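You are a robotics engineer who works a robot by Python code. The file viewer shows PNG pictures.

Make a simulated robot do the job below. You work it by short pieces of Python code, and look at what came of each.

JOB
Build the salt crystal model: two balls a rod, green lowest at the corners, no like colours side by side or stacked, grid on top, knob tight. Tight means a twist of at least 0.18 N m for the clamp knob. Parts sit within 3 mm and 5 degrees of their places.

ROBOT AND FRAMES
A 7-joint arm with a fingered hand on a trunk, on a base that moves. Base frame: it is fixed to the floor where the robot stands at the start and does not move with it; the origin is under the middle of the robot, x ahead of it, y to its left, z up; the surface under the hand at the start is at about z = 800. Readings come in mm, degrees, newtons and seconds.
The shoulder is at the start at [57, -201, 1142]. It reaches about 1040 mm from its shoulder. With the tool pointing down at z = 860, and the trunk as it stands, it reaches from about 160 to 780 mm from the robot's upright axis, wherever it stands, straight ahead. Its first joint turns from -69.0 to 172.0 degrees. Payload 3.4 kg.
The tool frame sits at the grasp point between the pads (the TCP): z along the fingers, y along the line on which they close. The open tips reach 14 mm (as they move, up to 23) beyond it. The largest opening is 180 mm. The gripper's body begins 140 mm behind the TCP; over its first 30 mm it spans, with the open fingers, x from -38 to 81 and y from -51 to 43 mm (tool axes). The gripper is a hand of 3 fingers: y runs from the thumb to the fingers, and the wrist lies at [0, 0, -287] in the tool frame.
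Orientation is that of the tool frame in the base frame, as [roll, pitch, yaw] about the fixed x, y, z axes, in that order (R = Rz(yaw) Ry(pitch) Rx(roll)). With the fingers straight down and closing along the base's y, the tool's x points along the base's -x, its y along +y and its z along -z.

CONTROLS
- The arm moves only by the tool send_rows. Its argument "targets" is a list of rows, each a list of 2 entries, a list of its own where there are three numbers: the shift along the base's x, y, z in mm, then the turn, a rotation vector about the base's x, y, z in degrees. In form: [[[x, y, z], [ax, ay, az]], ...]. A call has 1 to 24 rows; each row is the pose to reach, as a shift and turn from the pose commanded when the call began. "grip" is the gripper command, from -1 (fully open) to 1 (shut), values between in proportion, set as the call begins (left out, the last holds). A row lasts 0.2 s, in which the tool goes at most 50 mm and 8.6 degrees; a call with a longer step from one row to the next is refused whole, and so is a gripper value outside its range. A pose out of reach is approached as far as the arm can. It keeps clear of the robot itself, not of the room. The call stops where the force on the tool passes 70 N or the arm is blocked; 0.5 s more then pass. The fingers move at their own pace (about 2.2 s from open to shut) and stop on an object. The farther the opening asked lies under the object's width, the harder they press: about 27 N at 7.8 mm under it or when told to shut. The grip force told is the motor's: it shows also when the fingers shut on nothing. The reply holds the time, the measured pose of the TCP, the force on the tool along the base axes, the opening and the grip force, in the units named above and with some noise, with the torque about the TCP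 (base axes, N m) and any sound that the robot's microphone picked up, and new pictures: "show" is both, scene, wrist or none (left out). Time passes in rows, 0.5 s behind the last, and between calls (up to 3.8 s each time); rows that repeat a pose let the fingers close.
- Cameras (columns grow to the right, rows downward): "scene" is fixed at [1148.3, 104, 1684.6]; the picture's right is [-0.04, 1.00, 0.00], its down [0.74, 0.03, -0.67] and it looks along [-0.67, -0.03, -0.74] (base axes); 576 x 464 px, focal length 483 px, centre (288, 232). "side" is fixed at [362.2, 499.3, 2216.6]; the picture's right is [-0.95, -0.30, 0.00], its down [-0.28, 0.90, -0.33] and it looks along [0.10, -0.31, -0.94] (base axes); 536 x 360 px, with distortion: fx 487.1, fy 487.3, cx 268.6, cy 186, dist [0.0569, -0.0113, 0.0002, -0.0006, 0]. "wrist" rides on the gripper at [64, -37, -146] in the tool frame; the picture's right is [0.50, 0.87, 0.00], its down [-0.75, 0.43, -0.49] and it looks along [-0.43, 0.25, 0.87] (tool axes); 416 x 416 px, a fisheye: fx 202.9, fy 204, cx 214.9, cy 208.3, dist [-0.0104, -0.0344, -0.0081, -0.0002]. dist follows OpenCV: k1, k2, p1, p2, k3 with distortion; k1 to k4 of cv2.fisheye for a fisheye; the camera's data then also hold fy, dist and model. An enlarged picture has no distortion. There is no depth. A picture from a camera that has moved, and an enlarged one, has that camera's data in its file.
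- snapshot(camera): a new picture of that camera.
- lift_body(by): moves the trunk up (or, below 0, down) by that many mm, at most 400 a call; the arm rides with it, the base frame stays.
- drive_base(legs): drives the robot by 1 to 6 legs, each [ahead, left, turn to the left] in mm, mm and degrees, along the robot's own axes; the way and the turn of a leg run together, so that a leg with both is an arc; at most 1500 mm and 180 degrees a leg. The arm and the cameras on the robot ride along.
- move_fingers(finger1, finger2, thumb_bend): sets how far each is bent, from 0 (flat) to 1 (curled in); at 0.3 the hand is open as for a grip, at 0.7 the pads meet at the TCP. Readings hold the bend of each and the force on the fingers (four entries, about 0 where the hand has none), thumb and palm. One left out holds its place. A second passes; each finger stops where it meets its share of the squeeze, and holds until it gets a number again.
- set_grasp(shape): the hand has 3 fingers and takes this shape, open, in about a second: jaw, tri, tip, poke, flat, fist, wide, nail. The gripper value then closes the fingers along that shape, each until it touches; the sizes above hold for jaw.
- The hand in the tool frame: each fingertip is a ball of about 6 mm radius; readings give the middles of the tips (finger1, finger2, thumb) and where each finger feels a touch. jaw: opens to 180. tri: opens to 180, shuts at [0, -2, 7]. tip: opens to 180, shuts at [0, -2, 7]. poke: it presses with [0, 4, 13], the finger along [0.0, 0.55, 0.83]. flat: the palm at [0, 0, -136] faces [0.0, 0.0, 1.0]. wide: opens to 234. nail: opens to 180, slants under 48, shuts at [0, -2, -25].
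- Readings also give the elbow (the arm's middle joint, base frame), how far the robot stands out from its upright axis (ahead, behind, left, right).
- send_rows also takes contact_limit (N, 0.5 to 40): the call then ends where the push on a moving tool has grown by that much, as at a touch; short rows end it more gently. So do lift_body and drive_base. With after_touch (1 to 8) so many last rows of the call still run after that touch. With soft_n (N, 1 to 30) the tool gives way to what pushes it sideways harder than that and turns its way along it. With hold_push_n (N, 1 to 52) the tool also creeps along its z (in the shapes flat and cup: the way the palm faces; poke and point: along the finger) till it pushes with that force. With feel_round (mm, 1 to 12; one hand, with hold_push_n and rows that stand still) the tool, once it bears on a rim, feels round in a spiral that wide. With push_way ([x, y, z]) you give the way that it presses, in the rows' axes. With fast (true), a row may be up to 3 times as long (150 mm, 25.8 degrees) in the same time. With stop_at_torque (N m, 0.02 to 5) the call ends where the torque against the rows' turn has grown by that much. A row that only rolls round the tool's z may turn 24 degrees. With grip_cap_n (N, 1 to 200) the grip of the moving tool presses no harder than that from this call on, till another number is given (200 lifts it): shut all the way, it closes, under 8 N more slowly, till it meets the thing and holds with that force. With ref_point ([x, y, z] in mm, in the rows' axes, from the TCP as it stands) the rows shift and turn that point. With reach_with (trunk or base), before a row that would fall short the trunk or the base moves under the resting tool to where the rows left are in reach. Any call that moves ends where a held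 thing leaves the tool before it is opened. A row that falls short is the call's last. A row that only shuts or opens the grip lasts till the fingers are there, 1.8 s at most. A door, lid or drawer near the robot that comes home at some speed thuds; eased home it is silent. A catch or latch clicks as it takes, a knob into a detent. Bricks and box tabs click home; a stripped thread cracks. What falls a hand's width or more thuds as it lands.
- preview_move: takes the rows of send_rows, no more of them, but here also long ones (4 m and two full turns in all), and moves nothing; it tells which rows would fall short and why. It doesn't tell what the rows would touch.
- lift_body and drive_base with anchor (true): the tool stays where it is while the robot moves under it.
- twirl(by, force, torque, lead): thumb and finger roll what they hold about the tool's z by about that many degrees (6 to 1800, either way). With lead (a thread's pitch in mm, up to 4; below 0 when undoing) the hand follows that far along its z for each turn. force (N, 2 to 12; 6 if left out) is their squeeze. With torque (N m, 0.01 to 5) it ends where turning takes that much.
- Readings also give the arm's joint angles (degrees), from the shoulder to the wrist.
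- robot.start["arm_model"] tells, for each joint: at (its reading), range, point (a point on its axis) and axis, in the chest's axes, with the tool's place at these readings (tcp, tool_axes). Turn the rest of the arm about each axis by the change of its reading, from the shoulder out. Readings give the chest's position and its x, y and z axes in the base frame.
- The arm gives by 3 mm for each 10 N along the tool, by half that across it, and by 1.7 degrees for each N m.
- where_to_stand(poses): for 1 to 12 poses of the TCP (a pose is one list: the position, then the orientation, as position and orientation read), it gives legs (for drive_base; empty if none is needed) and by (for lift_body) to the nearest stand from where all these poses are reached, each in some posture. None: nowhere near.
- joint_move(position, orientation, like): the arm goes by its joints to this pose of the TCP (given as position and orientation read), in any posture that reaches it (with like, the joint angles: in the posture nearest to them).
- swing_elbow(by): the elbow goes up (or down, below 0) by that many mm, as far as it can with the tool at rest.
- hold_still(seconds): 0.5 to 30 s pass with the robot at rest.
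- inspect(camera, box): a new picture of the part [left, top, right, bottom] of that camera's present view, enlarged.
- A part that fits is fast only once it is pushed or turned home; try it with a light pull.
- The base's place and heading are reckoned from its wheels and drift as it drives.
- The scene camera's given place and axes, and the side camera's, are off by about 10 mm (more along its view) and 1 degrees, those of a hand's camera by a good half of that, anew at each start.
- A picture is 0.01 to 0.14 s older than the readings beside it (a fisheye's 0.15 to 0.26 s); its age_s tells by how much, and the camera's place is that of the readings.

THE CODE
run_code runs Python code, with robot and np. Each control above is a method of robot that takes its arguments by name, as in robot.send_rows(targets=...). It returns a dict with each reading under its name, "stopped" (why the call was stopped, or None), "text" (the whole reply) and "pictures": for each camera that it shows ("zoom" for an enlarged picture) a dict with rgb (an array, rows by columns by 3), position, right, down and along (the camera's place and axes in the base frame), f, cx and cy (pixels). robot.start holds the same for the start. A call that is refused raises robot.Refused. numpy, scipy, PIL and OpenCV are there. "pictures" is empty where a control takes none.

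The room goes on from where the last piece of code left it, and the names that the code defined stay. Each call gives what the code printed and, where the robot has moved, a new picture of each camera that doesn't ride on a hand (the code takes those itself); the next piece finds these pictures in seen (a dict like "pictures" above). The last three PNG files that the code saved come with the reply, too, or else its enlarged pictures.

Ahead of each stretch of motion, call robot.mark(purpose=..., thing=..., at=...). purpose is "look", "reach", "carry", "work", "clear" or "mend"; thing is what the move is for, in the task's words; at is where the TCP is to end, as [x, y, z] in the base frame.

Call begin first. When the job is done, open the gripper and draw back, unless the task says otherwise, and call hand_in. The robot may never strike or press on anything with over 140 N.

Request:
begin()

```text
The code runs in /workdir/runs/start0.
t: 0.0
position: [561.8, -106.0, 1072.2]
orientation: [-180.0, -0.1, 179.9]
contact_force: [-0.3, -0.1, 0.1]
wrist_torque: [-0.02, 0.01, 0.0]
opening: 179.9
finger_force: 0.0
shape: jaw
bend: [0.3, 0.3, 0.3]
finger forces: [0.1, 0.0, 0.0, 0.0, 0.0, 0.1]
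fingertips: [[82.9, 47.8, 7.7], [-83.0, 48.3, 7.1], [0.0, -96.5, 7.4]]
joint angles: [106.5, 31.9, -70.3, 82.8, -84.9, 115.3, 143.4]
elbow: [393.0, -377.0, 1209.6]
trunk travel left (down, up): [-250.0, 292.0]
robot x, y, heading: [-0.1, 3.7, -0.0]
stands out: [671.0, 255.0, 235.0, 466.0]
chest position: [43.0, -4.7, 1143.4]
chest axes: [[0.9918, 0.0005, -0.1276], [0.0, 1.0, 0.0036], [0.1276, -0.0036, 0.9918]]
at 0 s; pictures: scene, side
```

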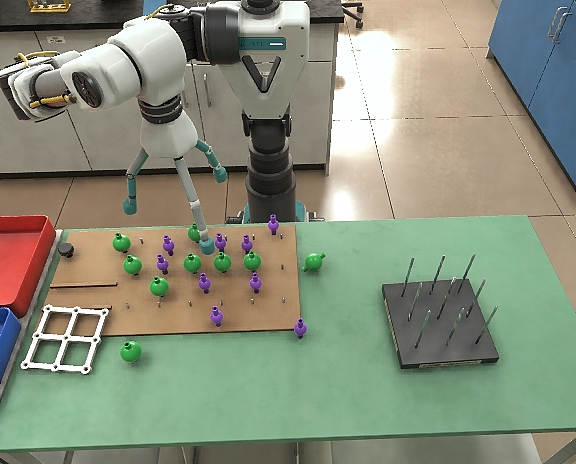

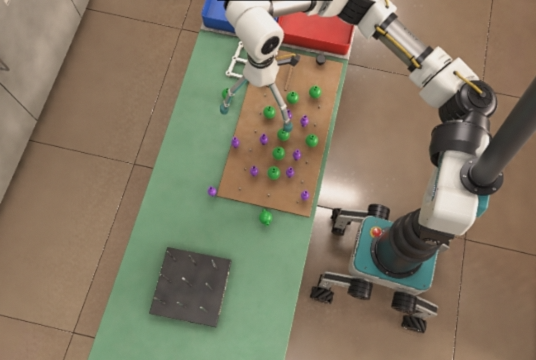

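```python
import json
from PIL import Image
print(robot.start.keys())
print(robot.start["arm_model"])
def save(p,name,scale=1):
    im=Image.fromarray(p['rgb'].astype(np.uint8))
    if scale!=1: im=im.resize((int(im.width*scale),int(im.height*scale)),Image.LANCZOS)
    im.save(name)
def meta(p): return {k:(v if k!='rgb' else v.shape) for k,v in p.items()}
z1=robot.inspect(camera='scene',box=[370,240,520,380]); print(meta(z1['pictures']['zoom'])); save(z1['pictures']['zoom'],'a.png')
z2=robot.inspect(camera='scene',box=[10,210,190,390]); save(z2['pictures']['zoom'],'b.png')
z3=robot.inspect(camera='scene',box=[170,200,340,350]); save(z3['pictures']['zoom'],'c.png')
print(z1['text'])
```

```text
dict_keys(['stopped', 'text', 't', 'position', 'orientation', 'contact_force', 'wrist_torque', 'opening', 'finger_force', 'shape', 'bend', 'finger forces', 'fingertips', 'joint angles', 'elbow', 'trunk travel left (down, up)', 'robot x, y, heading', 'stands out', 'chest position', 'chest axes', 'pictures', 'arm_model'])
{'at': [106.45, 31.86, -70.31, 82.77, -84.88, 115.31, 143.39], 'range': [[-66.0, 170.0], [-23.0, 147.0], [-147.0, 147.0], [2.0, 144.0], [-164.0, 164.0], [-115.0, 115.0], [-172.0, 172.0]], 'point': [[15.2, -121.9, 0.6], [15.2, -196.9, 0.9], [109.1, -257.7, 29.3], [340.3, -374.1, 110.3], [419.2, -311.3, 171.9], [482.1, -95.8, 283.0], [489.3, -96.1, 228.5]], 'axis': [[-0.0005, -1.0, 0.0036], [0.2871, -0.0035, -0.9579], [0.8133, -0.5273, 0.2457], [-0.4408, -0.2829, 0.8519], [0.4791, 0.7284, 0.4898], [-0.7953, 0.5963, -0.1088], [0.1308, -0.0064, -0.9914]], 'slides': [False, False, False, False, False, False, False], 'tcp': [519.7, -97.6, -1.7], 'tool_axes': [[-0.9914, 0.0, -0.1308], [0.0008, 1.0, -0.0063], [0.1308, -0.0064, -0.9914]]}
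{'position': array([1148.3,  104. , 1684.6]), 'right': array([-0.0382,  0.9993,  0.    ]), 'down': array([ 0.7408,  0.0283, -0.6711]), 'along': array([-0.6706, -0.0257, -0.7413]), 'f': 1601.8, 'cx': -232.3, 'cy': -26.5, 'age_s': 0.027, 'rgb': (464, 576, 3)}
3.31 times; it has an f, cx and cy of its own
at 0 s; pictures: a.png, b.png, c.png
```

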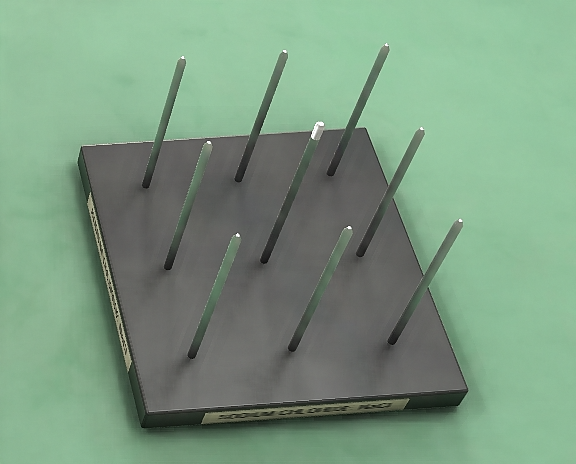

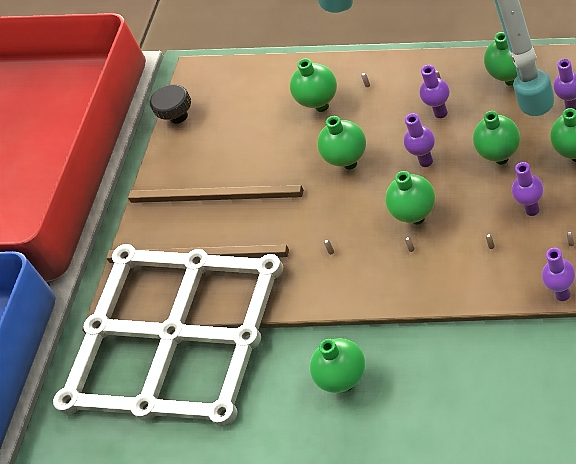

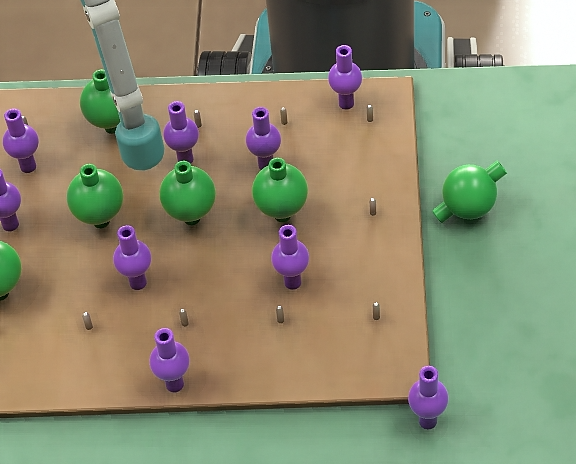

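```python
def zoom(cam,box,name=None,scale=1):
    z=robot.inspect(camera=cam,box=box)['pictures']['zoom']
    if name: save(z,name,scale)
    return z
za=zoom('scene',[30,220,126,297],'a.png',1.6)
zb=zoom('scene',[15,295,121,380],'b.png',1.6)
zc=zoom('scene',[240,205,336,282],'c.png',1.6)
```

```text
at 0 s; pictures: a.png, b.png, c.png
```

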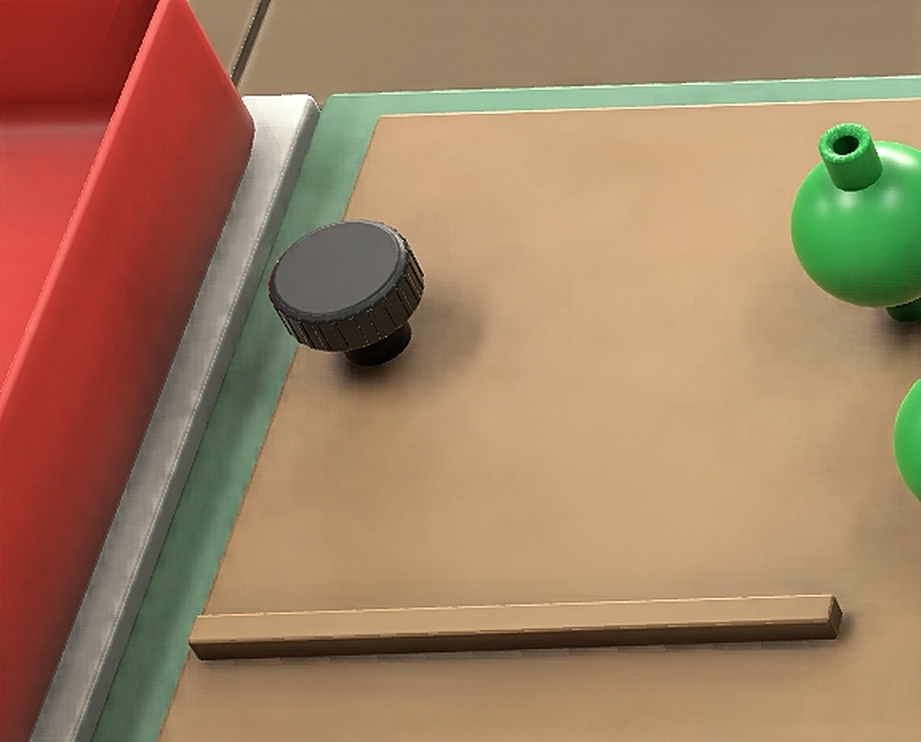

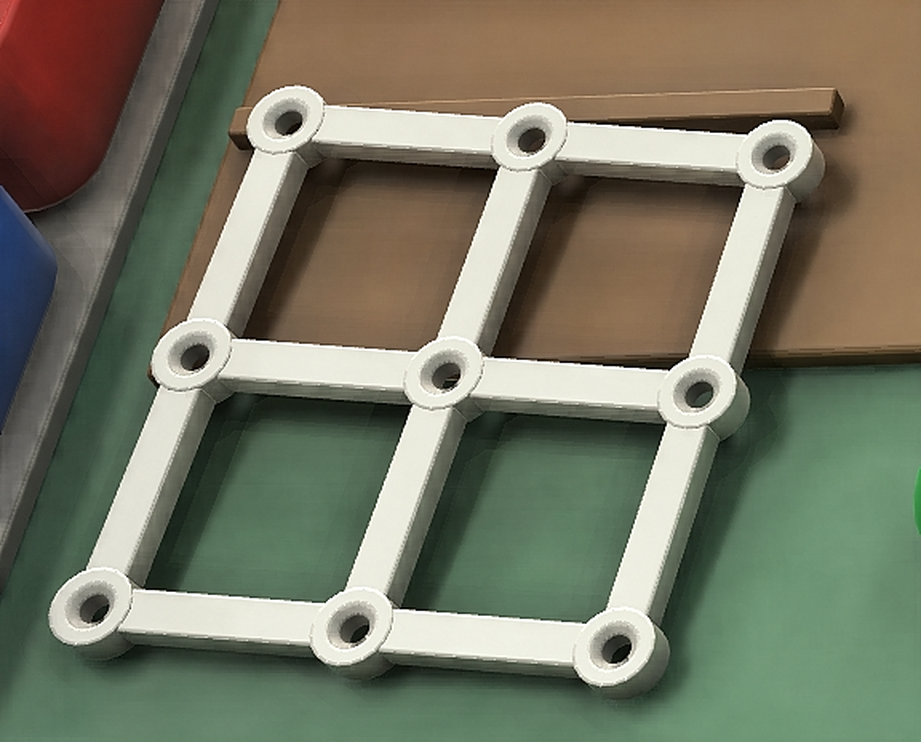

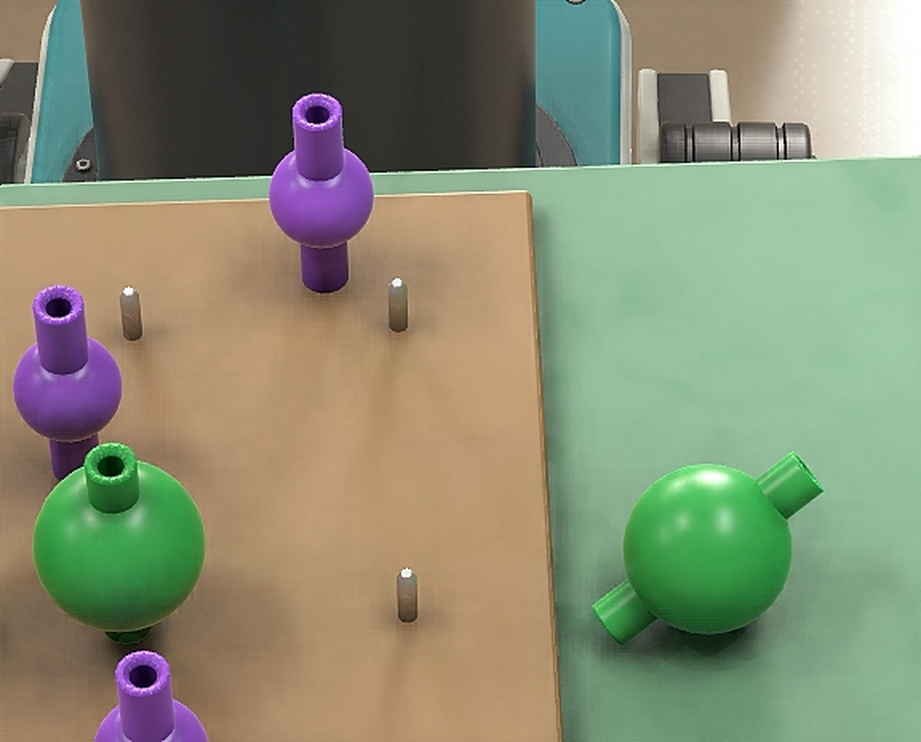

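```python
sa=zoom('side',[130,235,250,335],'a.png',1.8)
sb=zoom('side',[200,125,330,230],'b.png',1.8)
sc=zoom('side',[210,35,340,140],'c.png',1.8)
print(meta(sa))
```

```text
{'position': array([ 362.2,  499.3, 2216.6]), 'right': array([-0.9547, -0.2975,  0.    ]), 'down': array([-0.2808,  0.9013, -0.3298]), 'along': array([ 0.0981, -0.3149, -0.9441]), 'f': 1750.5, 'cx': 548.7, 'cy': -175.2, 'age_s': 0.046, 'rgb': (357, 536, 3)}
at 0 s; pictures: a.png, b.png, c.png
```

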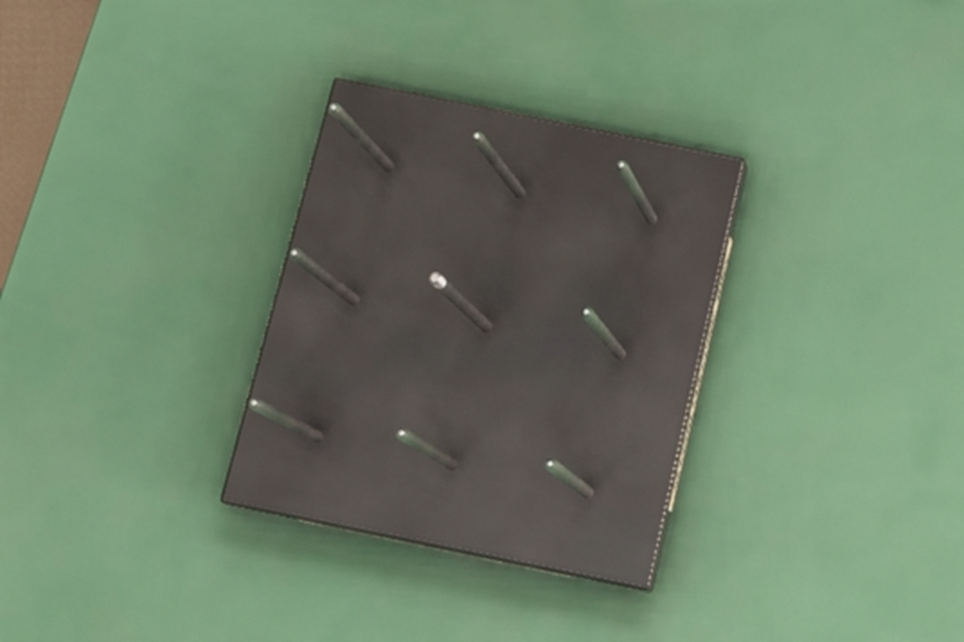

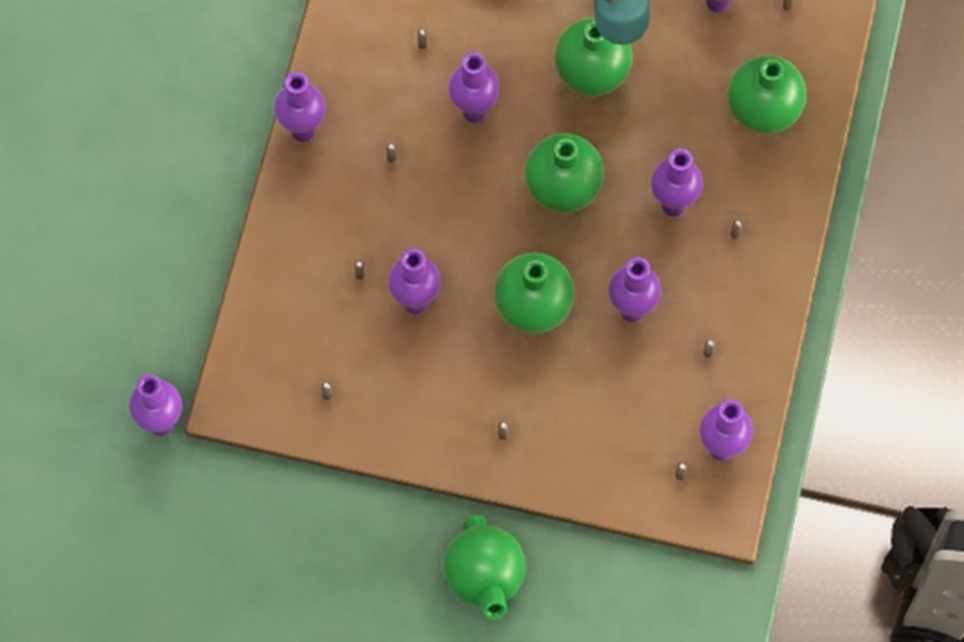

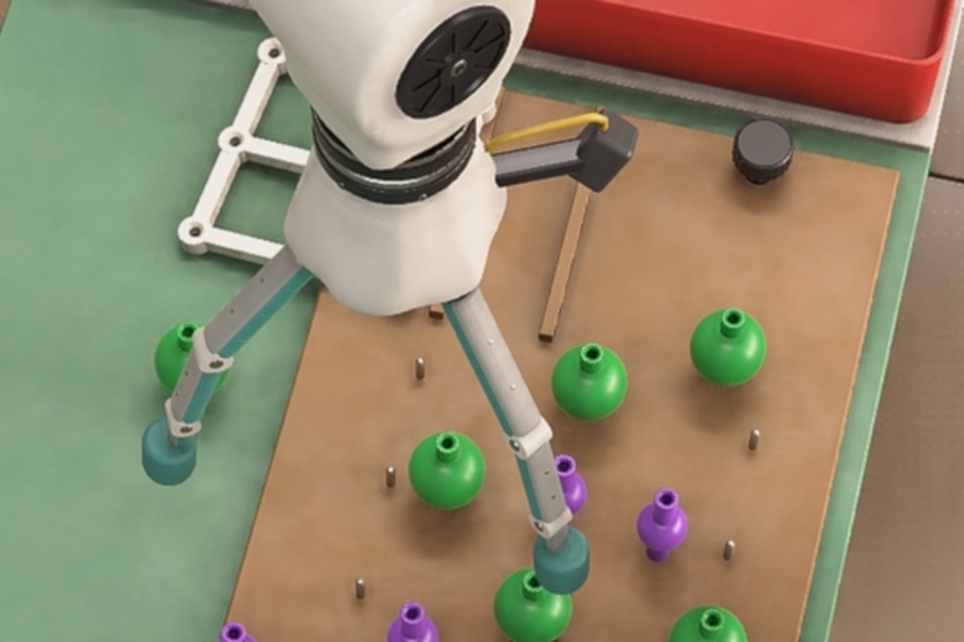

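```python
w=robot.snapshot(camera='wrist'); print(w['text']); print(meta(w['pictures']['wrist'])); save(w['pictures']['wrist'],'a.png',2.2)
w0=w['pictures']['wrist']
zoom('scene',[110,110,250,265],'b.png',1.8)
zoom('side',[205,50,305,140],'c.png',1.8)
print(meta(robot.start['pictures']['scene']),meta(robot.start['pictures']['side']))
```

```text
taken
{'position': array([ 498.4, -142.9, 1217.3]), 'right': array([-0.5004,  0.8657,  0.0018]), 'down': array([0.7546, 0.4352, 0.4911]), 'along': array([ 0.4244,  0.2471, -0.8711]), 'f': 202.9, 'cx': 214.9, 'cy': 208.3, 'fy': 204.0, 'dist': array([-0.0104, -0.0344, -0.0081, -0.0002]), 'model': 'fisheye', 'age_s': 0.173, 'rgb': (416, 416, 3)}
{'position': array([1148.3,  104. , 1684.6]), 'right': array([-0.0382,  0.9993,  0.    ]), 'down': array([ 0.7408,  0.0283, -0.6711]), 'along': array([-0.6706, -0.0257, -0.7413]), 'f': 483.3, 'cx': 288.0, 'cy': 232.0, 'age_s': 0.027, 'rgb': (464, 576, 3)} {'position': array([ 362.2,  499.3, 2216.6]), 'right': array([-0.9547, -0.2975,  0.    ]), 'down': array([-0.2808,  0.9013, -0.3298]), 'along': array([ 0.0981, -0.3149, -0.9441]), 'f': 487.1, 'cx': 268.6, 'cy': 186.0, 'fy': 487.3, 'dist': array([ 0.0569, -0.0113,  0.0002, -0.0006,  0.    ]), 'model': 'radial', 'age_s': 0.046, 'rgb': (360, 536, 3)}
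at 0 s; pictures: a.png, b.png, c.png
```

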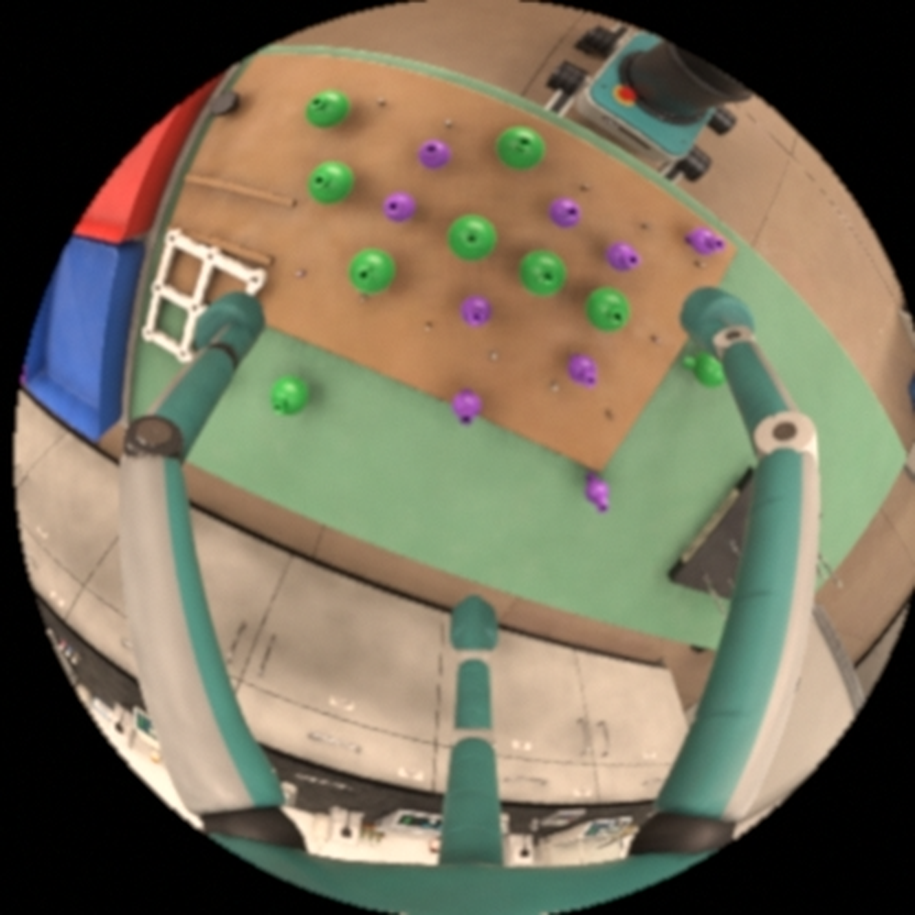

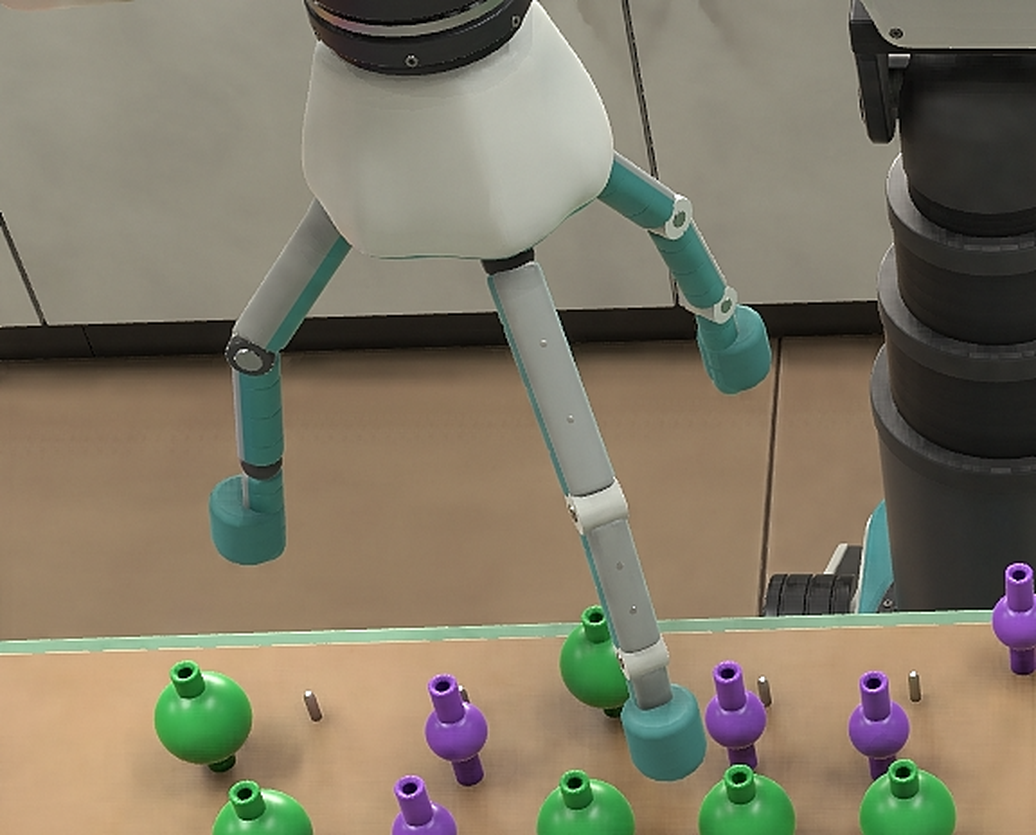

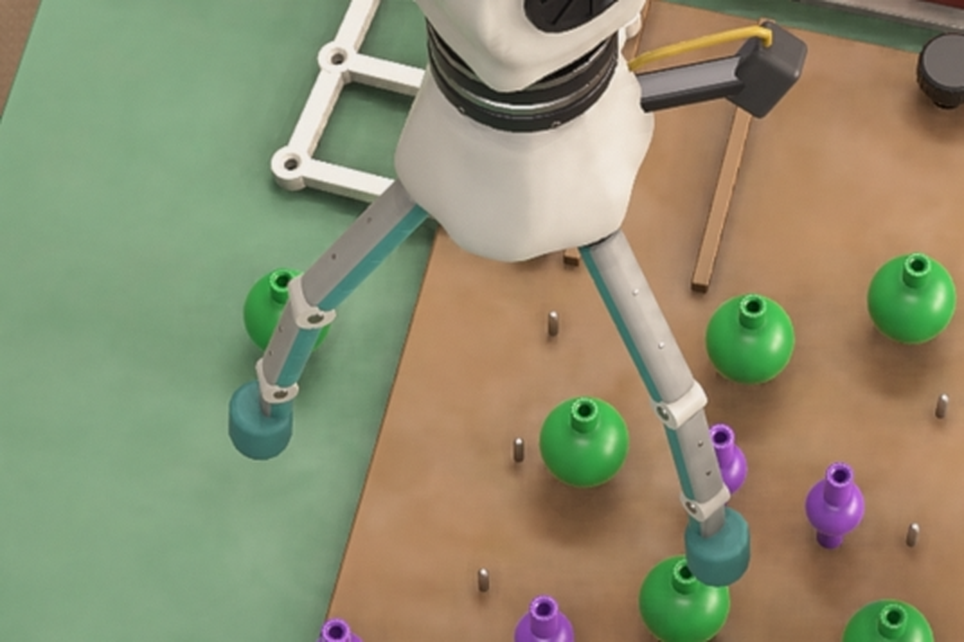

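```python
import cv2, pickle, time
from scipy.spatial.transform import Rotation as Rot
from scipy.optimize import least_squares
def mosaic(cam,box,k=6):
    # stitched undistorted 6x picture of a box of a fixed camera
    W,H=(576,464) if cam=='scene' else (536,360)
    tw,th=W/k,H/k
    l,t,r,b=box
    tiles=[]
    nx=max(1,int(np.ceil((r-l-tw)/(tw-8)))+1); ny=max(1,int(np.ceil((b-t-th)/(th-8)))+1)
    xs=np.linspace(l,max(l,r-tw),nx); ys=np.linspace(t,max(t,b-th),ny)
    for y in ys:
        for x in xs:
            z=robot.inspect(camera=cam,box=[int(x),int(y),int(x+tw),int(y+th)])['pictures']['zoom']
            tiles.append(z)
    f=tiles[0]['f']
    x0=min(-z['cx']*f/z['f'] for z in tiles); y0=min(-z['cy']*f/z['f'] for z in tiles)
    x1=max((z['rgb'].shape[1]-z['cx'])*f/z['f'] for z in tiles); y1=max((z['rgb'].shape[0]-z['cy'])*f/z['f'] for z in tiles)
    out=np.zeros((int(y1-y0),int(x1-x0),3),np.float32); wt=np.zeros(out.shape[:2],np.float32)
    for z in tiles:
        s=f/z['f']
        M=np.array([[s,0,-z['cx']*s-x0],[0,s,-z['cy']*s-y0]])
        h,w_=z['rgb'].shape[:2]
        m=np.minimum.outer(np.minimum(np.arange(h),np.arange(h)[::-1]),np.minimum(np.arange(w_),np.arange(w_)[::-1])).astype(np.float32)**2+1e-6
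        a=cv2.warpAffine(z['rgb'].astype(np.float32),M,out.shape[1::-1],flags=cv2.INTER_CUBIC,borderMode=cv2.BORDER_REPLICATE); mm=cv2.warpAffine(m,M,out.shape[1::-1])
        out+=a*mm[...,None]; wt+=mm
    out/=np.maximum(wt,1e-9)[...,None]
    p={k_:v for k_,v in tiles[0].items() if k_!='rgb'}
    p.update(rgb=np.clip(out,0,255).astype(np.uint8),cx=-x0,cy=-y0,f=f,cam=cam)
    return p,tiles
t0=time.time()
M0,T0=mosaic('scene',[10,140,520,385]); print(len(T0),M0['rgb'].shape,time.time()-t0)
print([ (z['f'],z['cx'],z['cy'],z['rgb'].shape) for z in T0[:4]])
S0,TS0=mosaic('side',[140,35,335,335]); print(len(TS0),S0['rgb'].shape,time.time()-t0)
print([ (z['f'],z['cx'],z['cy'],z['rgb'].shape,z['along']) for z in TS0[:4]])
save(M0,'a.png',0.6); save(S0,'b.png',0.8)
```

```text
24 (1471, 3065, 3) 44.09221339225769
[(2899.9, 1668.0, 553.0, (464, 576, 3)), (2899.9, 1176.0, 553.0, (464, 576, 3)), (2899.9, 678.0, 553.0, (464, 576, 3)), (2899.9, 180.0, 553.0, (464, 576, 3))]
18 (1788, 1168, 3) 71.16266107559204
[(2916.7, 768.4, 898.9, (357, 536, 3), array([ 0.0981, -0.3149, -0.9441])), (2910.0, 455.7, 897.8, (357, 536, 3), array([ 0.0981, -0.3149, -0.9441])), (2907.3, 140.4, 897.3, (357, 536, 3), array([ 0.0981, -0.3149, -0.9441])), (2908.6, 768.0, 612.8, (357, 536, 3), array([ 0.0981, -0.3149, -0.9441]))]
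at 0 s; pictures: a.png, b.png
```

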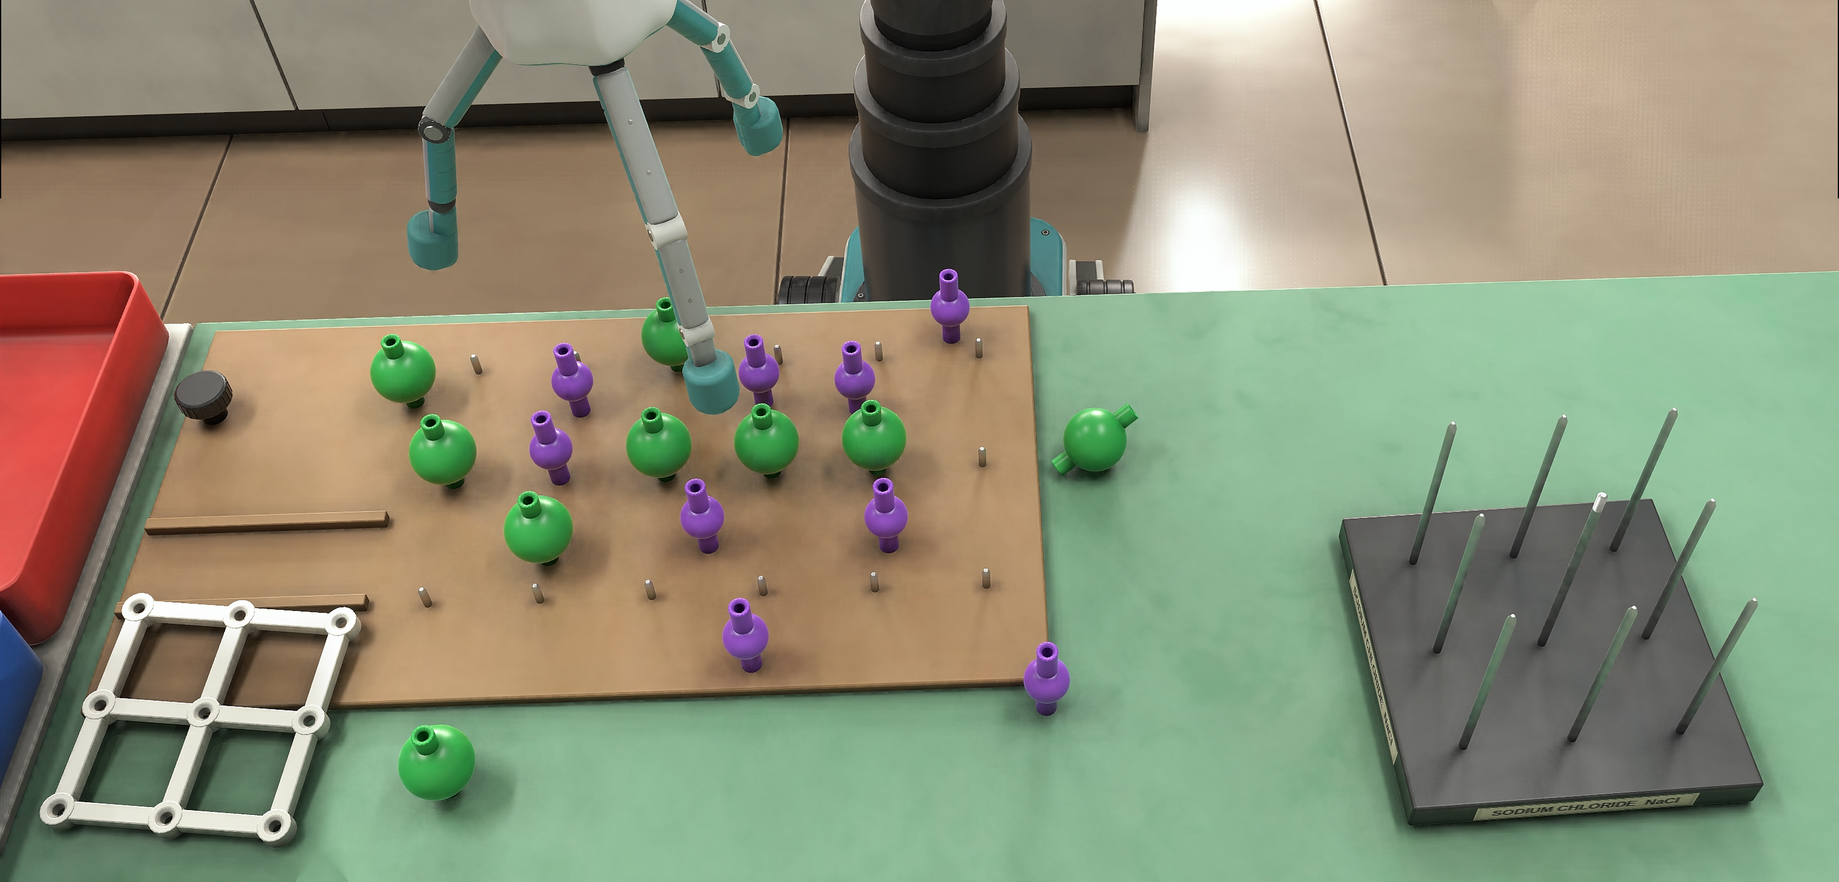

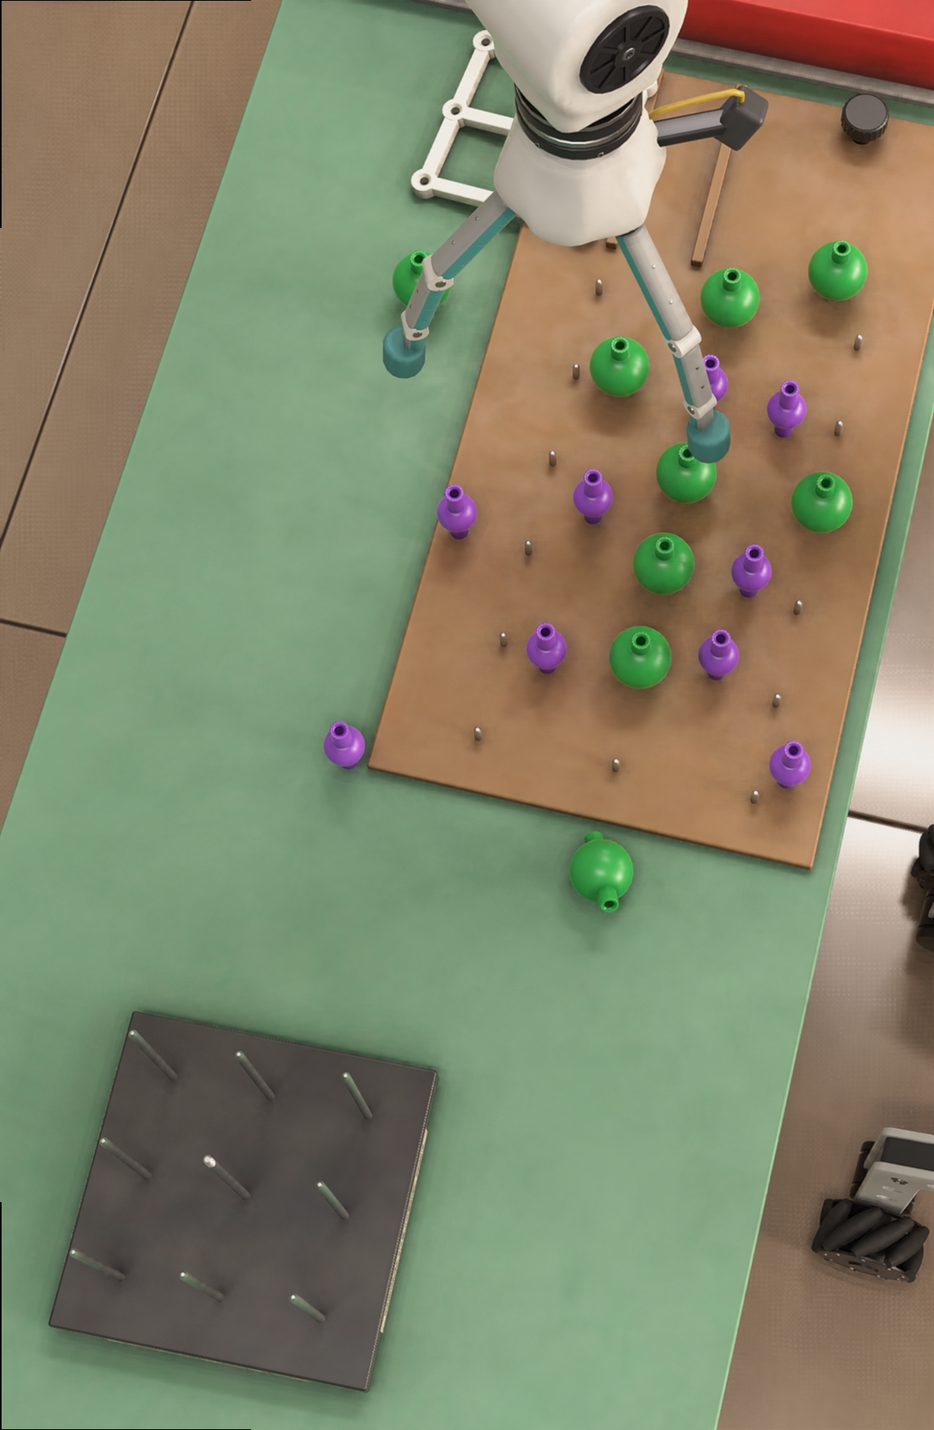

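```python
pickle.dump((M0,S0,w0),open('start.pkl','wb'))
def camR(p): 
    R=np.array([p['right'],p['down'],p['along']],float)
    U,_,Vt=np.linalg.svd(R); return U@Vt
CORR={'scene':np.zeros(6),'side':np.zeros(6)}
def campose(p,c=None):
    R=camR(p); C=np.array(p['position'],float)
    if c is None: c=CORR.get(p.get('cam'),None)
    if c is not None:
        R=Rot.from_rotvec(np.radians(c[3:6])).as_matrix()@R; C=C+c[:3]
    return R,C
def proj(p,X,c=None):
    R,C=campose(p,c); Y=(np.atleast_2d(X)-C)@R.T
    if p.get('model')=='fisheye':
        r=np.hypot(Y[:,0],Y[:,1]); th=np.arctan2(r,Y[:,2]); k=p['dist']
        td=th*(1+k[0]*th**2+k[1]*th**4+k[2]*th**6+k[3]*th**8)
        uv=np.c_[p['f']*td*Y[:,0]/r+p['cx'],p['fy']*td*Y[:,1]/r+p['cy']]
    else:
        uv=np.c_[p['f']*Y[:,0]/Y[:,2]+p['cx'],p['f']*Y[:,1]/Y[:,2]+p['cy']]
    return uv if np.ndim(X)>1 else uv[0]
def ray(p,uv,c=None):
    R,C=campose(p,c); uv=np.atleast_2d(uv).astype(float)
    if p.get('model')=='fisheye':
        x=(uv[:,0]-p['cx'])/p['f']; y=(uv[:,1]-p['cy'])/p['fy']; td=np.hypot(x,y); th=td.copy(); k=p['dist']
        for _ in range(30): th=td/(1+k[0]*th**2+k[1]*th**4+k[2]*th**6+k[3]*th**8)
        d=np.c_[np.sin(th)*x/td,np.sin(th)*y/td,np.cos(th)]
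    else:
        d=np.c_[(uv[:,0]-p['cx'])/p['f'],(uv[:,1]-p['cy'])/p['f'],np.ones(len(uv))]
    d=d@R; d/=np.linalg.norm(d,axis=1)[:,None]
    return C,d
def onz(p,uv,z,c=None):
    C,d=ray(p,uv,c); X=C+d*((z-C[2])/d[:,2])[:,None]
    return X if np.ndim(uv)>1 else X[0]
def tri(obs):
    A=np.zeros((3,3)); b=np.zeros(3); L=[]
    for p,uv in obs:
        C,d=ray(p,uv); d=d[0]; P=np.eye(3)-np.outer(d,d); A+=P; b+=P@C; L.append((P,C))
    X=np.linalg.solve(A,b); return X,[float(np.linalg.norm(P@(X-C))) for P,C in L]
from scipy.ndimage import map_coordinates, gaussian_filter
def colscore(rgb,col):
    a=rgb.astype(np.float32)+4; r,g,b=a[...,0],a[...,1],a[...,2]
    if col=='g': return (g-np.maximum(r,b)*0.5-r*0.5)/(g+r+b)*3
    return (b-g)/(r+g+b)*3
def fit_sphere(p,uv,rpx,col,search=8):
    # returns image of the sphere's centre and its angular radius
    x0=int(max(0,uv[0]-rpx*1.6-search)); y0=int(max(0,uv[1]-rpx*1.6-search))
    sub=p['rgb'][y0:int(uv[1]+rpx*1.6+search),x0:int(uv[0]+rpx*1.6+search)].astype(np.float32)
    sc=gaussian_filter(colscore(sub,col),0.7)
    ch=[gaussian_filter(sub[...,i],0.7) for i in range(3)]
    R,C=campose(p); d=ray(p,uv)[1][0]
    al=np.arccos(np.clip(d@ray(p,np.array(uv)+[rpx,0])[1][0],-1,1))
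    for it,sr in enumerate([search,4,2.5]):
        e1=np.cross(d,R[1]); e1/=np.linalg.norm(e1); e2=np.cross(d,e1)
        ang=np.linspace(0,2*np.pi,120,endpoint=False); ss=np.arange(-sr,sr+.01,0.25)
        pts=[]
        for a in ang:
            aa=al*(1+ss/rpx)
            D=np.cos(aa)[:,None]*d+np.sin(aa)[:,None]*(np.cos(a)*e1+np.sin(a)*e2)
            q=proj(p,C+D*500); co=[q[:,1]-y0,q[:,0]-x0]
            if it==0: g=-np.gradient(map_coordinates(sc,co,order=1,mode='nearest'))
            else:
                g=np.sqrt(sum(np.gradient(map_coordinates(c_,co,order=3,mode='nearest'))**2 for c_ in ch))
                v=map_coordinates(sc,co,order=1,mode='nearest')
                if v[0]-v[-1]<0.15: continue
            i=np.argmax(g)
            if 0<i<len(ss)-1 and (it>0 or g[i]>0.01): pts.append(D[i])
        pts=np.array(pts)
        def res(x):
            dd=d+x[0]*e1*al/rpx+x[1]*e2*al/rpx; dd/=np.linalg.norm(dd)
            return (np.arccos(np.clip(pts@dd,-1,1))-al)*rpx/al-x[2]
        s=least_squares(res,np.zeros(3),loss='cauchy',f_scale=1.0 if it==0 else 0.4)
        r_=res(s.x)
        d=d+s.x[0]*e1*al/rpx+s.x[1]*e2*al/rpx; d/=np.linalg.norm(d); al=al*(1+s.x[2]/rpx); rpx+=s.x[2]
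    return proj(p,C+d*500),al,int((abs(r_)<0.7).sum())
B0={ # name: scene px (0.6 scale), side px (0.8 scale)
'g1':((403,372),(838,271)),'g2':((443,453),(730,297)),'g3':((538,529),(620,367)),'g4':((437,763),(423,281)),
'g5':((673,336),(822,502)),'g6':((658,445),(686,473)),'g7':((766,442),(663,563)),'g8':((874,438),(640,657)),'g9':((1095,440),(601,872)),
'p1':((572,381),(787,410)),'p2':((551,450),(708,384)),'p3':((759,373),(751,573)),'p4':((855,379),(719,656)),'p5':((950,307),(790,765)),
'p6':((702,519),(593,497)),'p7':((886,517),(546,650)),'p8':((745,638),(456,513)),'p9':((1047,681),(344,746))}
OB={}
for n,(a,b) in B0.items():
    col=n[0]
    ra=(32 if col=='g' else 20.5)/0.6*(1+ (a[1]-400)/2300); rb=(30 if col=='g' else 20)/0.8
    fa=fit_sphere(M0,np.array(a)/0.6,ra,col); fb=fit_sphere(S0,np.array(b)/0.8,rb,col)
    OB[n]=(fa,fb)
    X,e=tri([(M0,fa[0]),(S0,fb[0])])
    print(n,X.round(1),np.round(e,1),fa[2],fb[2],'R',round(np.sin(fa[1])*np.linalg.norm(X-M0['position']),2),round(np.sin(fb[1])*np.linalg.norm(X-S0['position']),2))
```

```text
g1 [ 456.9 -293.9  866.7] [1. 1.] 90 100 R 19.22 19.08
g2 [ 518.7 -253.3  866.9] [0.8 0.8] 77 100 R 19.17 19.15
g3 [ 572.7 -183.8  867.8] [1. 1.] 87 109 R 19.2 19.06
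g4 [ 717.1 -207.9  860. ] [0.2 0.2] 80 53 R 19.08 19.07
g5 [ 421.4 -130.9  867.7] [1.8 1.8] 48 110 R 19.14 19.24
g6 [ 509.5 -124.6  868. ] [1.5 1.5] 88 87 R 19.22 19.14
g7 [505.  -60.3 868.7] [1.7 1.7] 81 99 R 19.23 19.14
g8 [500.2   4.  869.1] [1.9 1.9] 86 95 R 19.25 19.2
g9 [483.3 137.1 852.2] [2.2 2.2] 75 93 R 19.23 19.19
p1 [ 460.9 -186.8  867.5] [1.4 1.4] 85 87 R 12.51 12.59
p2 [ 515.6 -188.   869.2] [1.5 1.5] 81 28 R 12.49 14.27
p3 [450.7 -71.8 868.7] [1.9 1.9] 80 89 R 12.6 12.64
p4 [454.3 -11.8 869.1] [2.1 2.1] 86 95 R 12.58 12.62
p5 [392.4  43.8 869.9] [2.5 2.5] 83 98 R 12.58 12.61
p6 [561.  -90.6 868.3] [1.5 1.5] 88 89 R 12.55 12.66
p7 [557.3  15.9 869.1] [1.9 1.9] 88 99 R 12.54 12.62
p8 [640.  -54.7 868.5] [1.3 1.3] 84 87 R 12.56 12.67
p9 [657.  110.8 861.3] [1.9 1.9] 81 104 R 12.58 12.56
at 0 s; pictures: none, as the robot has not moved
```

```python
wz1=zoom('wrist',[120,20,250,150],'a.png',2); print(meta(wz1))
wz2=zoom('wrist',[220,70,350,200],'b.png',2); print(meta(wz2))
wz3=zoom('wrist',[50,80,180,210],'c.png',2); print(meta(wz3))
```

```text
{'position': array([ 498.4, -142.9, 1217.3]), 'right': array([-0.5004,  0.8657,  0.0018]), 'down': array([0.7546, 0.4352, 0.4911]), 'along': array([ 0.4244,  0.2471, -0.8711]), 'f': 171.6, 'cx': 367.8, 'cy': 367.8, 'age_s': 0.173, 'rgb': (416, 416, 3)}
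{'position': array([ 498.4, -142.9, 1217.3]), 'right': array([-0.5004,  0.8657,  0.0018]), 'down': array([0.7546, 0.4352, 0.4911]), 'along': array([ 0.4244,  0.2471, -0.8711]), 'f': 384.9, 'cx': -9.2, 'cy': 431.6, 'age_s': 0.173, 'rgb': (416, 416, 3)}
{'position': array([ 498.4, -142.9, 1217.3]), 'right': array([-0.5004,  0.8657,  0.0018]), 'down': array([0.7546, 0.4352, 0.4911]), 'along': array([ 0.4244,  0.2471, -0.8711]), 'f': 193.0, 'cx': 413.6, 'cy': 413.6, 'age_s': 0.173, 'rgb': (416, 416, 3)}
at 0 s; pictures: a.png, b.png, c.png
```

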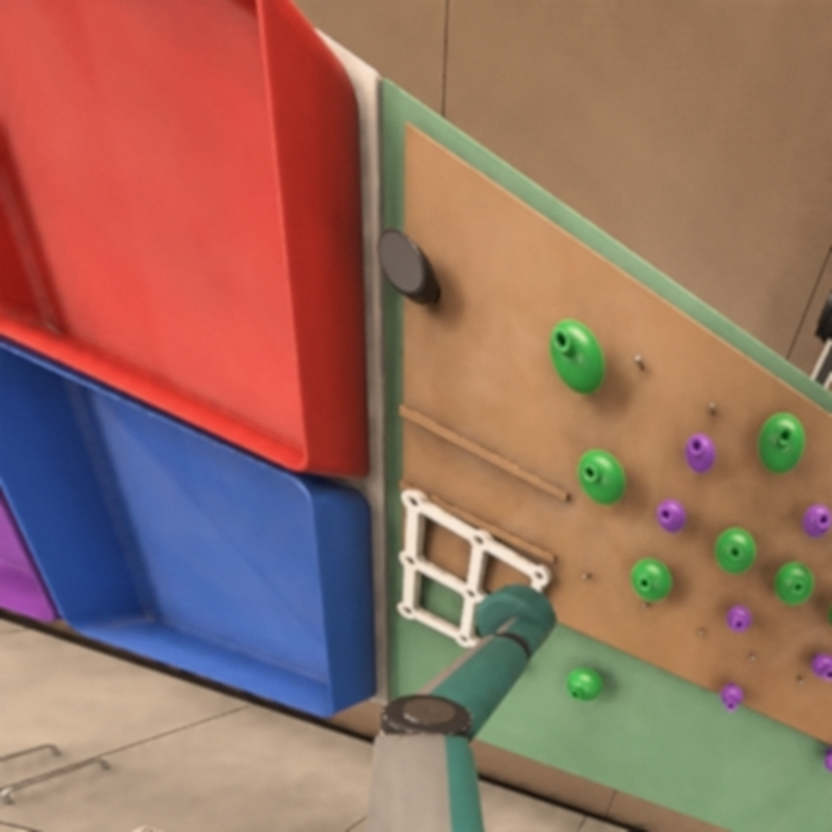

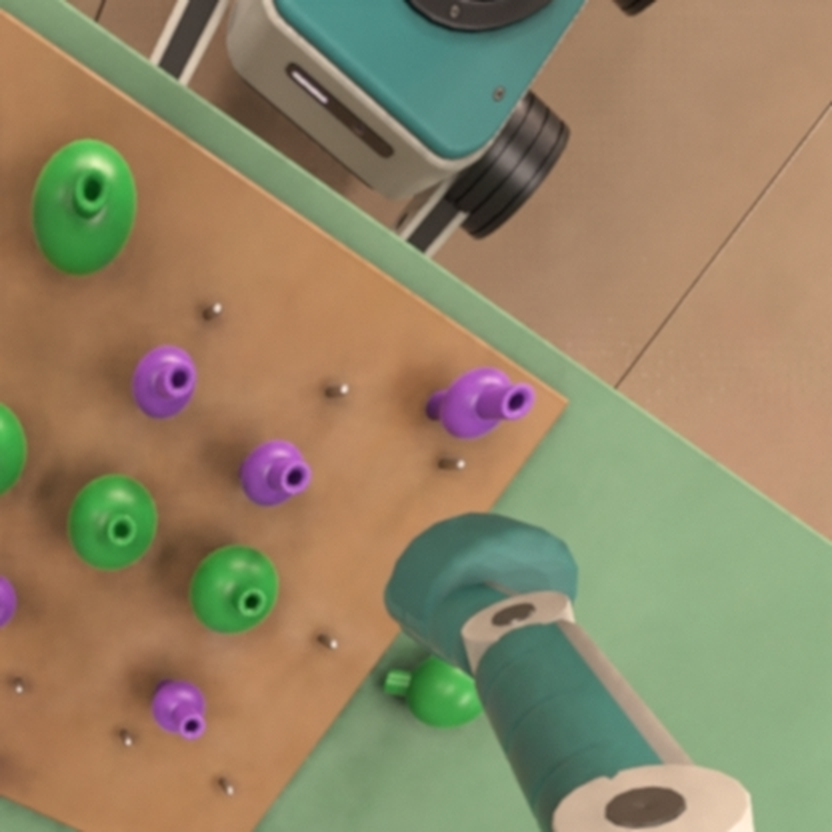

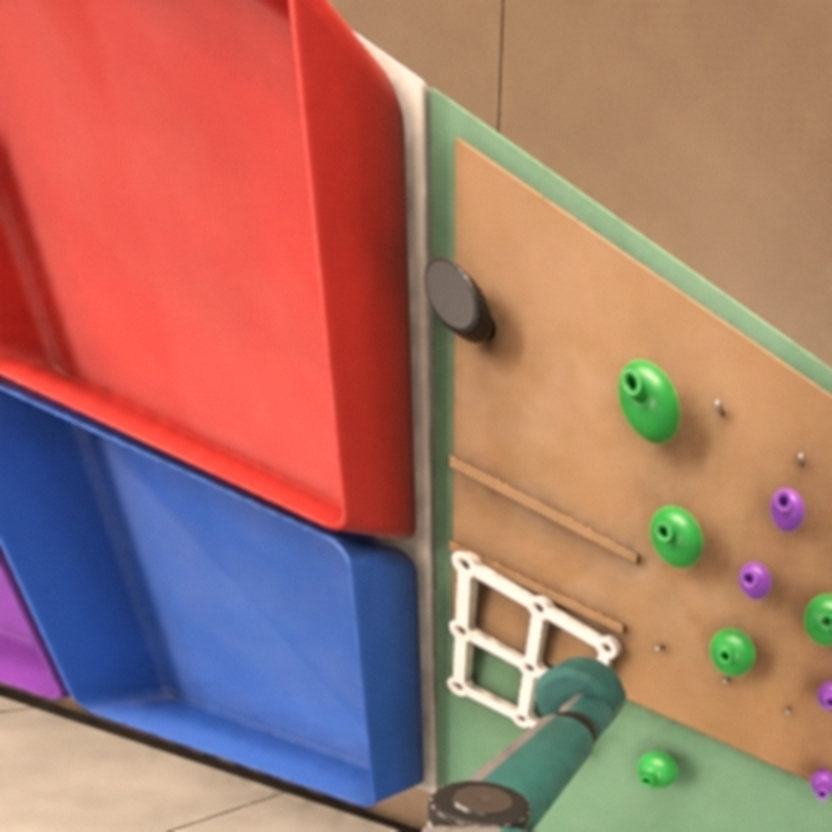

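```python
def pose(r):
    return np.array(r['position'],float),Rot.from_euler('xyz',r['orientation'],degrees=True).as_matrix()
P0,R0=pose(robot.start)
WB0={'g1':(327,108),'g2':(330,182),'g3':(371,270),'g4':(290,396),'g5':(521,147),'g6':(472,237),'g7':(543,273),'g8':(607,309),
'p1':(434,154),'p2':(399,207),'p3':(565,212),'p4':(623,256),'p5':(705,241),'p6':(476,311),'p7':(582,369),'p8':(467,406),'p9':(597,490)}
OW={}
for n,a in WB0.items():
    u,v=np.array(a)/2.2
    z=robot.inspect(camera='wrist',box=[int(u-32),int(v-32),int(u+32),int(v+32)])['pictures']['zoom']
    C,d=ray(w0,[u,v]); uv=proj(z,C+d[0]*400)
    X=onz(w0,[u,v],855); rr=19 if n[0]=='g' else 12.5
    e=np.cross(d[0],camR(z)[1]); e/=np.linalg.norm(e)
    rpx=np.linalg.norm(proj(z,X+camR(z)[0]*0)-proj(z,X+rr*np.cross(camR(z)[1],d[0])/np.linalg.norm(np.cross(camR(z)[1],d[0]))))
    f=fit_sphere(z,uv,rpx,n[0]); OW[n]=({k:v for k,v in z.items()},f)
    C,d=ray(z,f[0]); Xw=C+d[0]*rr/np.sin(f[1])
    print(n,round(z['f']),round(rpx,1),f[2],Xw.round(1))
def crop(p,c,h,s,name=None,marks=None):
    x0,y0=int(round(c[0]-h)),int(round(c[1]-h))
    M=np.array([[s,0,-x0*s+(s-1)/2],[0,s,-y0*s+(s-1)/2]])
    im=cv2.warpAffine(p['rgb'].astype(np.uint8),M,(int(2*h*s),int(2*h*s)),flags=cv2.INTER_CUBIC)
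    if marks is not None:
        for m in np.atleast_2d(marks):
            q=(np.array(m)-[x0,y0])*s+(s-1)/2
            cv2.circle(im,(int(round(q[0]*16)),int(round(q[1]*16))),16,(255,0,0),-1,cv2.LINE_AA,4)
    if name: Image.fromarray(im).save(name)
    return im
ims=[crop(M0,np.array(c)/0.6,70,3) for c in [(433,238),(710,380),(758,125)]]
ims2=[crop(S0,np.array(c)/0.8,70,3) for c in [(404,350),(708,435),(865,120)]]
Image.fromarray(np.vstack([np.hstack(ims),np.hstack(ims2)])).save('a.png')
```

```text
g1 214 18.4 100 [ 451.9 -311.8  839.5]
g2 600 42.3 117 [ 514.3 -267.2  847.9]
g3 948 55.7 91 [ 567.2 -197.4  851.6]
g4 1003 53.3 82 [ 709.4 -221.4  842.8]
g5 613 42.5 106 [ 418.1 -145.5  850.9]
g6 958 57.1 112 [ 505.  -139.2  852.1]
g7 1003 58.8 88 [500.6 -75.7 852.6]
g8 1013 59.7 103 [496.1 -10.9 849.4]
p1 654 28.9 120 [ 457.3 -200.5  851.4]
p2 798 33.2 120 [ 509.7 -202.8  850.4]
p3 791 33.7 120 [447.1 -87.  851.1]
p4 839 35.7 99 [450.6 -27.5 851.1]
p5 603 30.6 87 [389.4  27.4 852. ]
p6 1145 41.1 119 [ 556.  -105.4  852.3]
p7 1150 40.1 85 [5.528e+02 6.000e-01 8.504e+02]
p8 1272 40.7 89 [633.8 -69.9 851.4]
p9 1169 35.3 85 [652.4  96.4 840.6]
at 0 s; pictures: a.png
```

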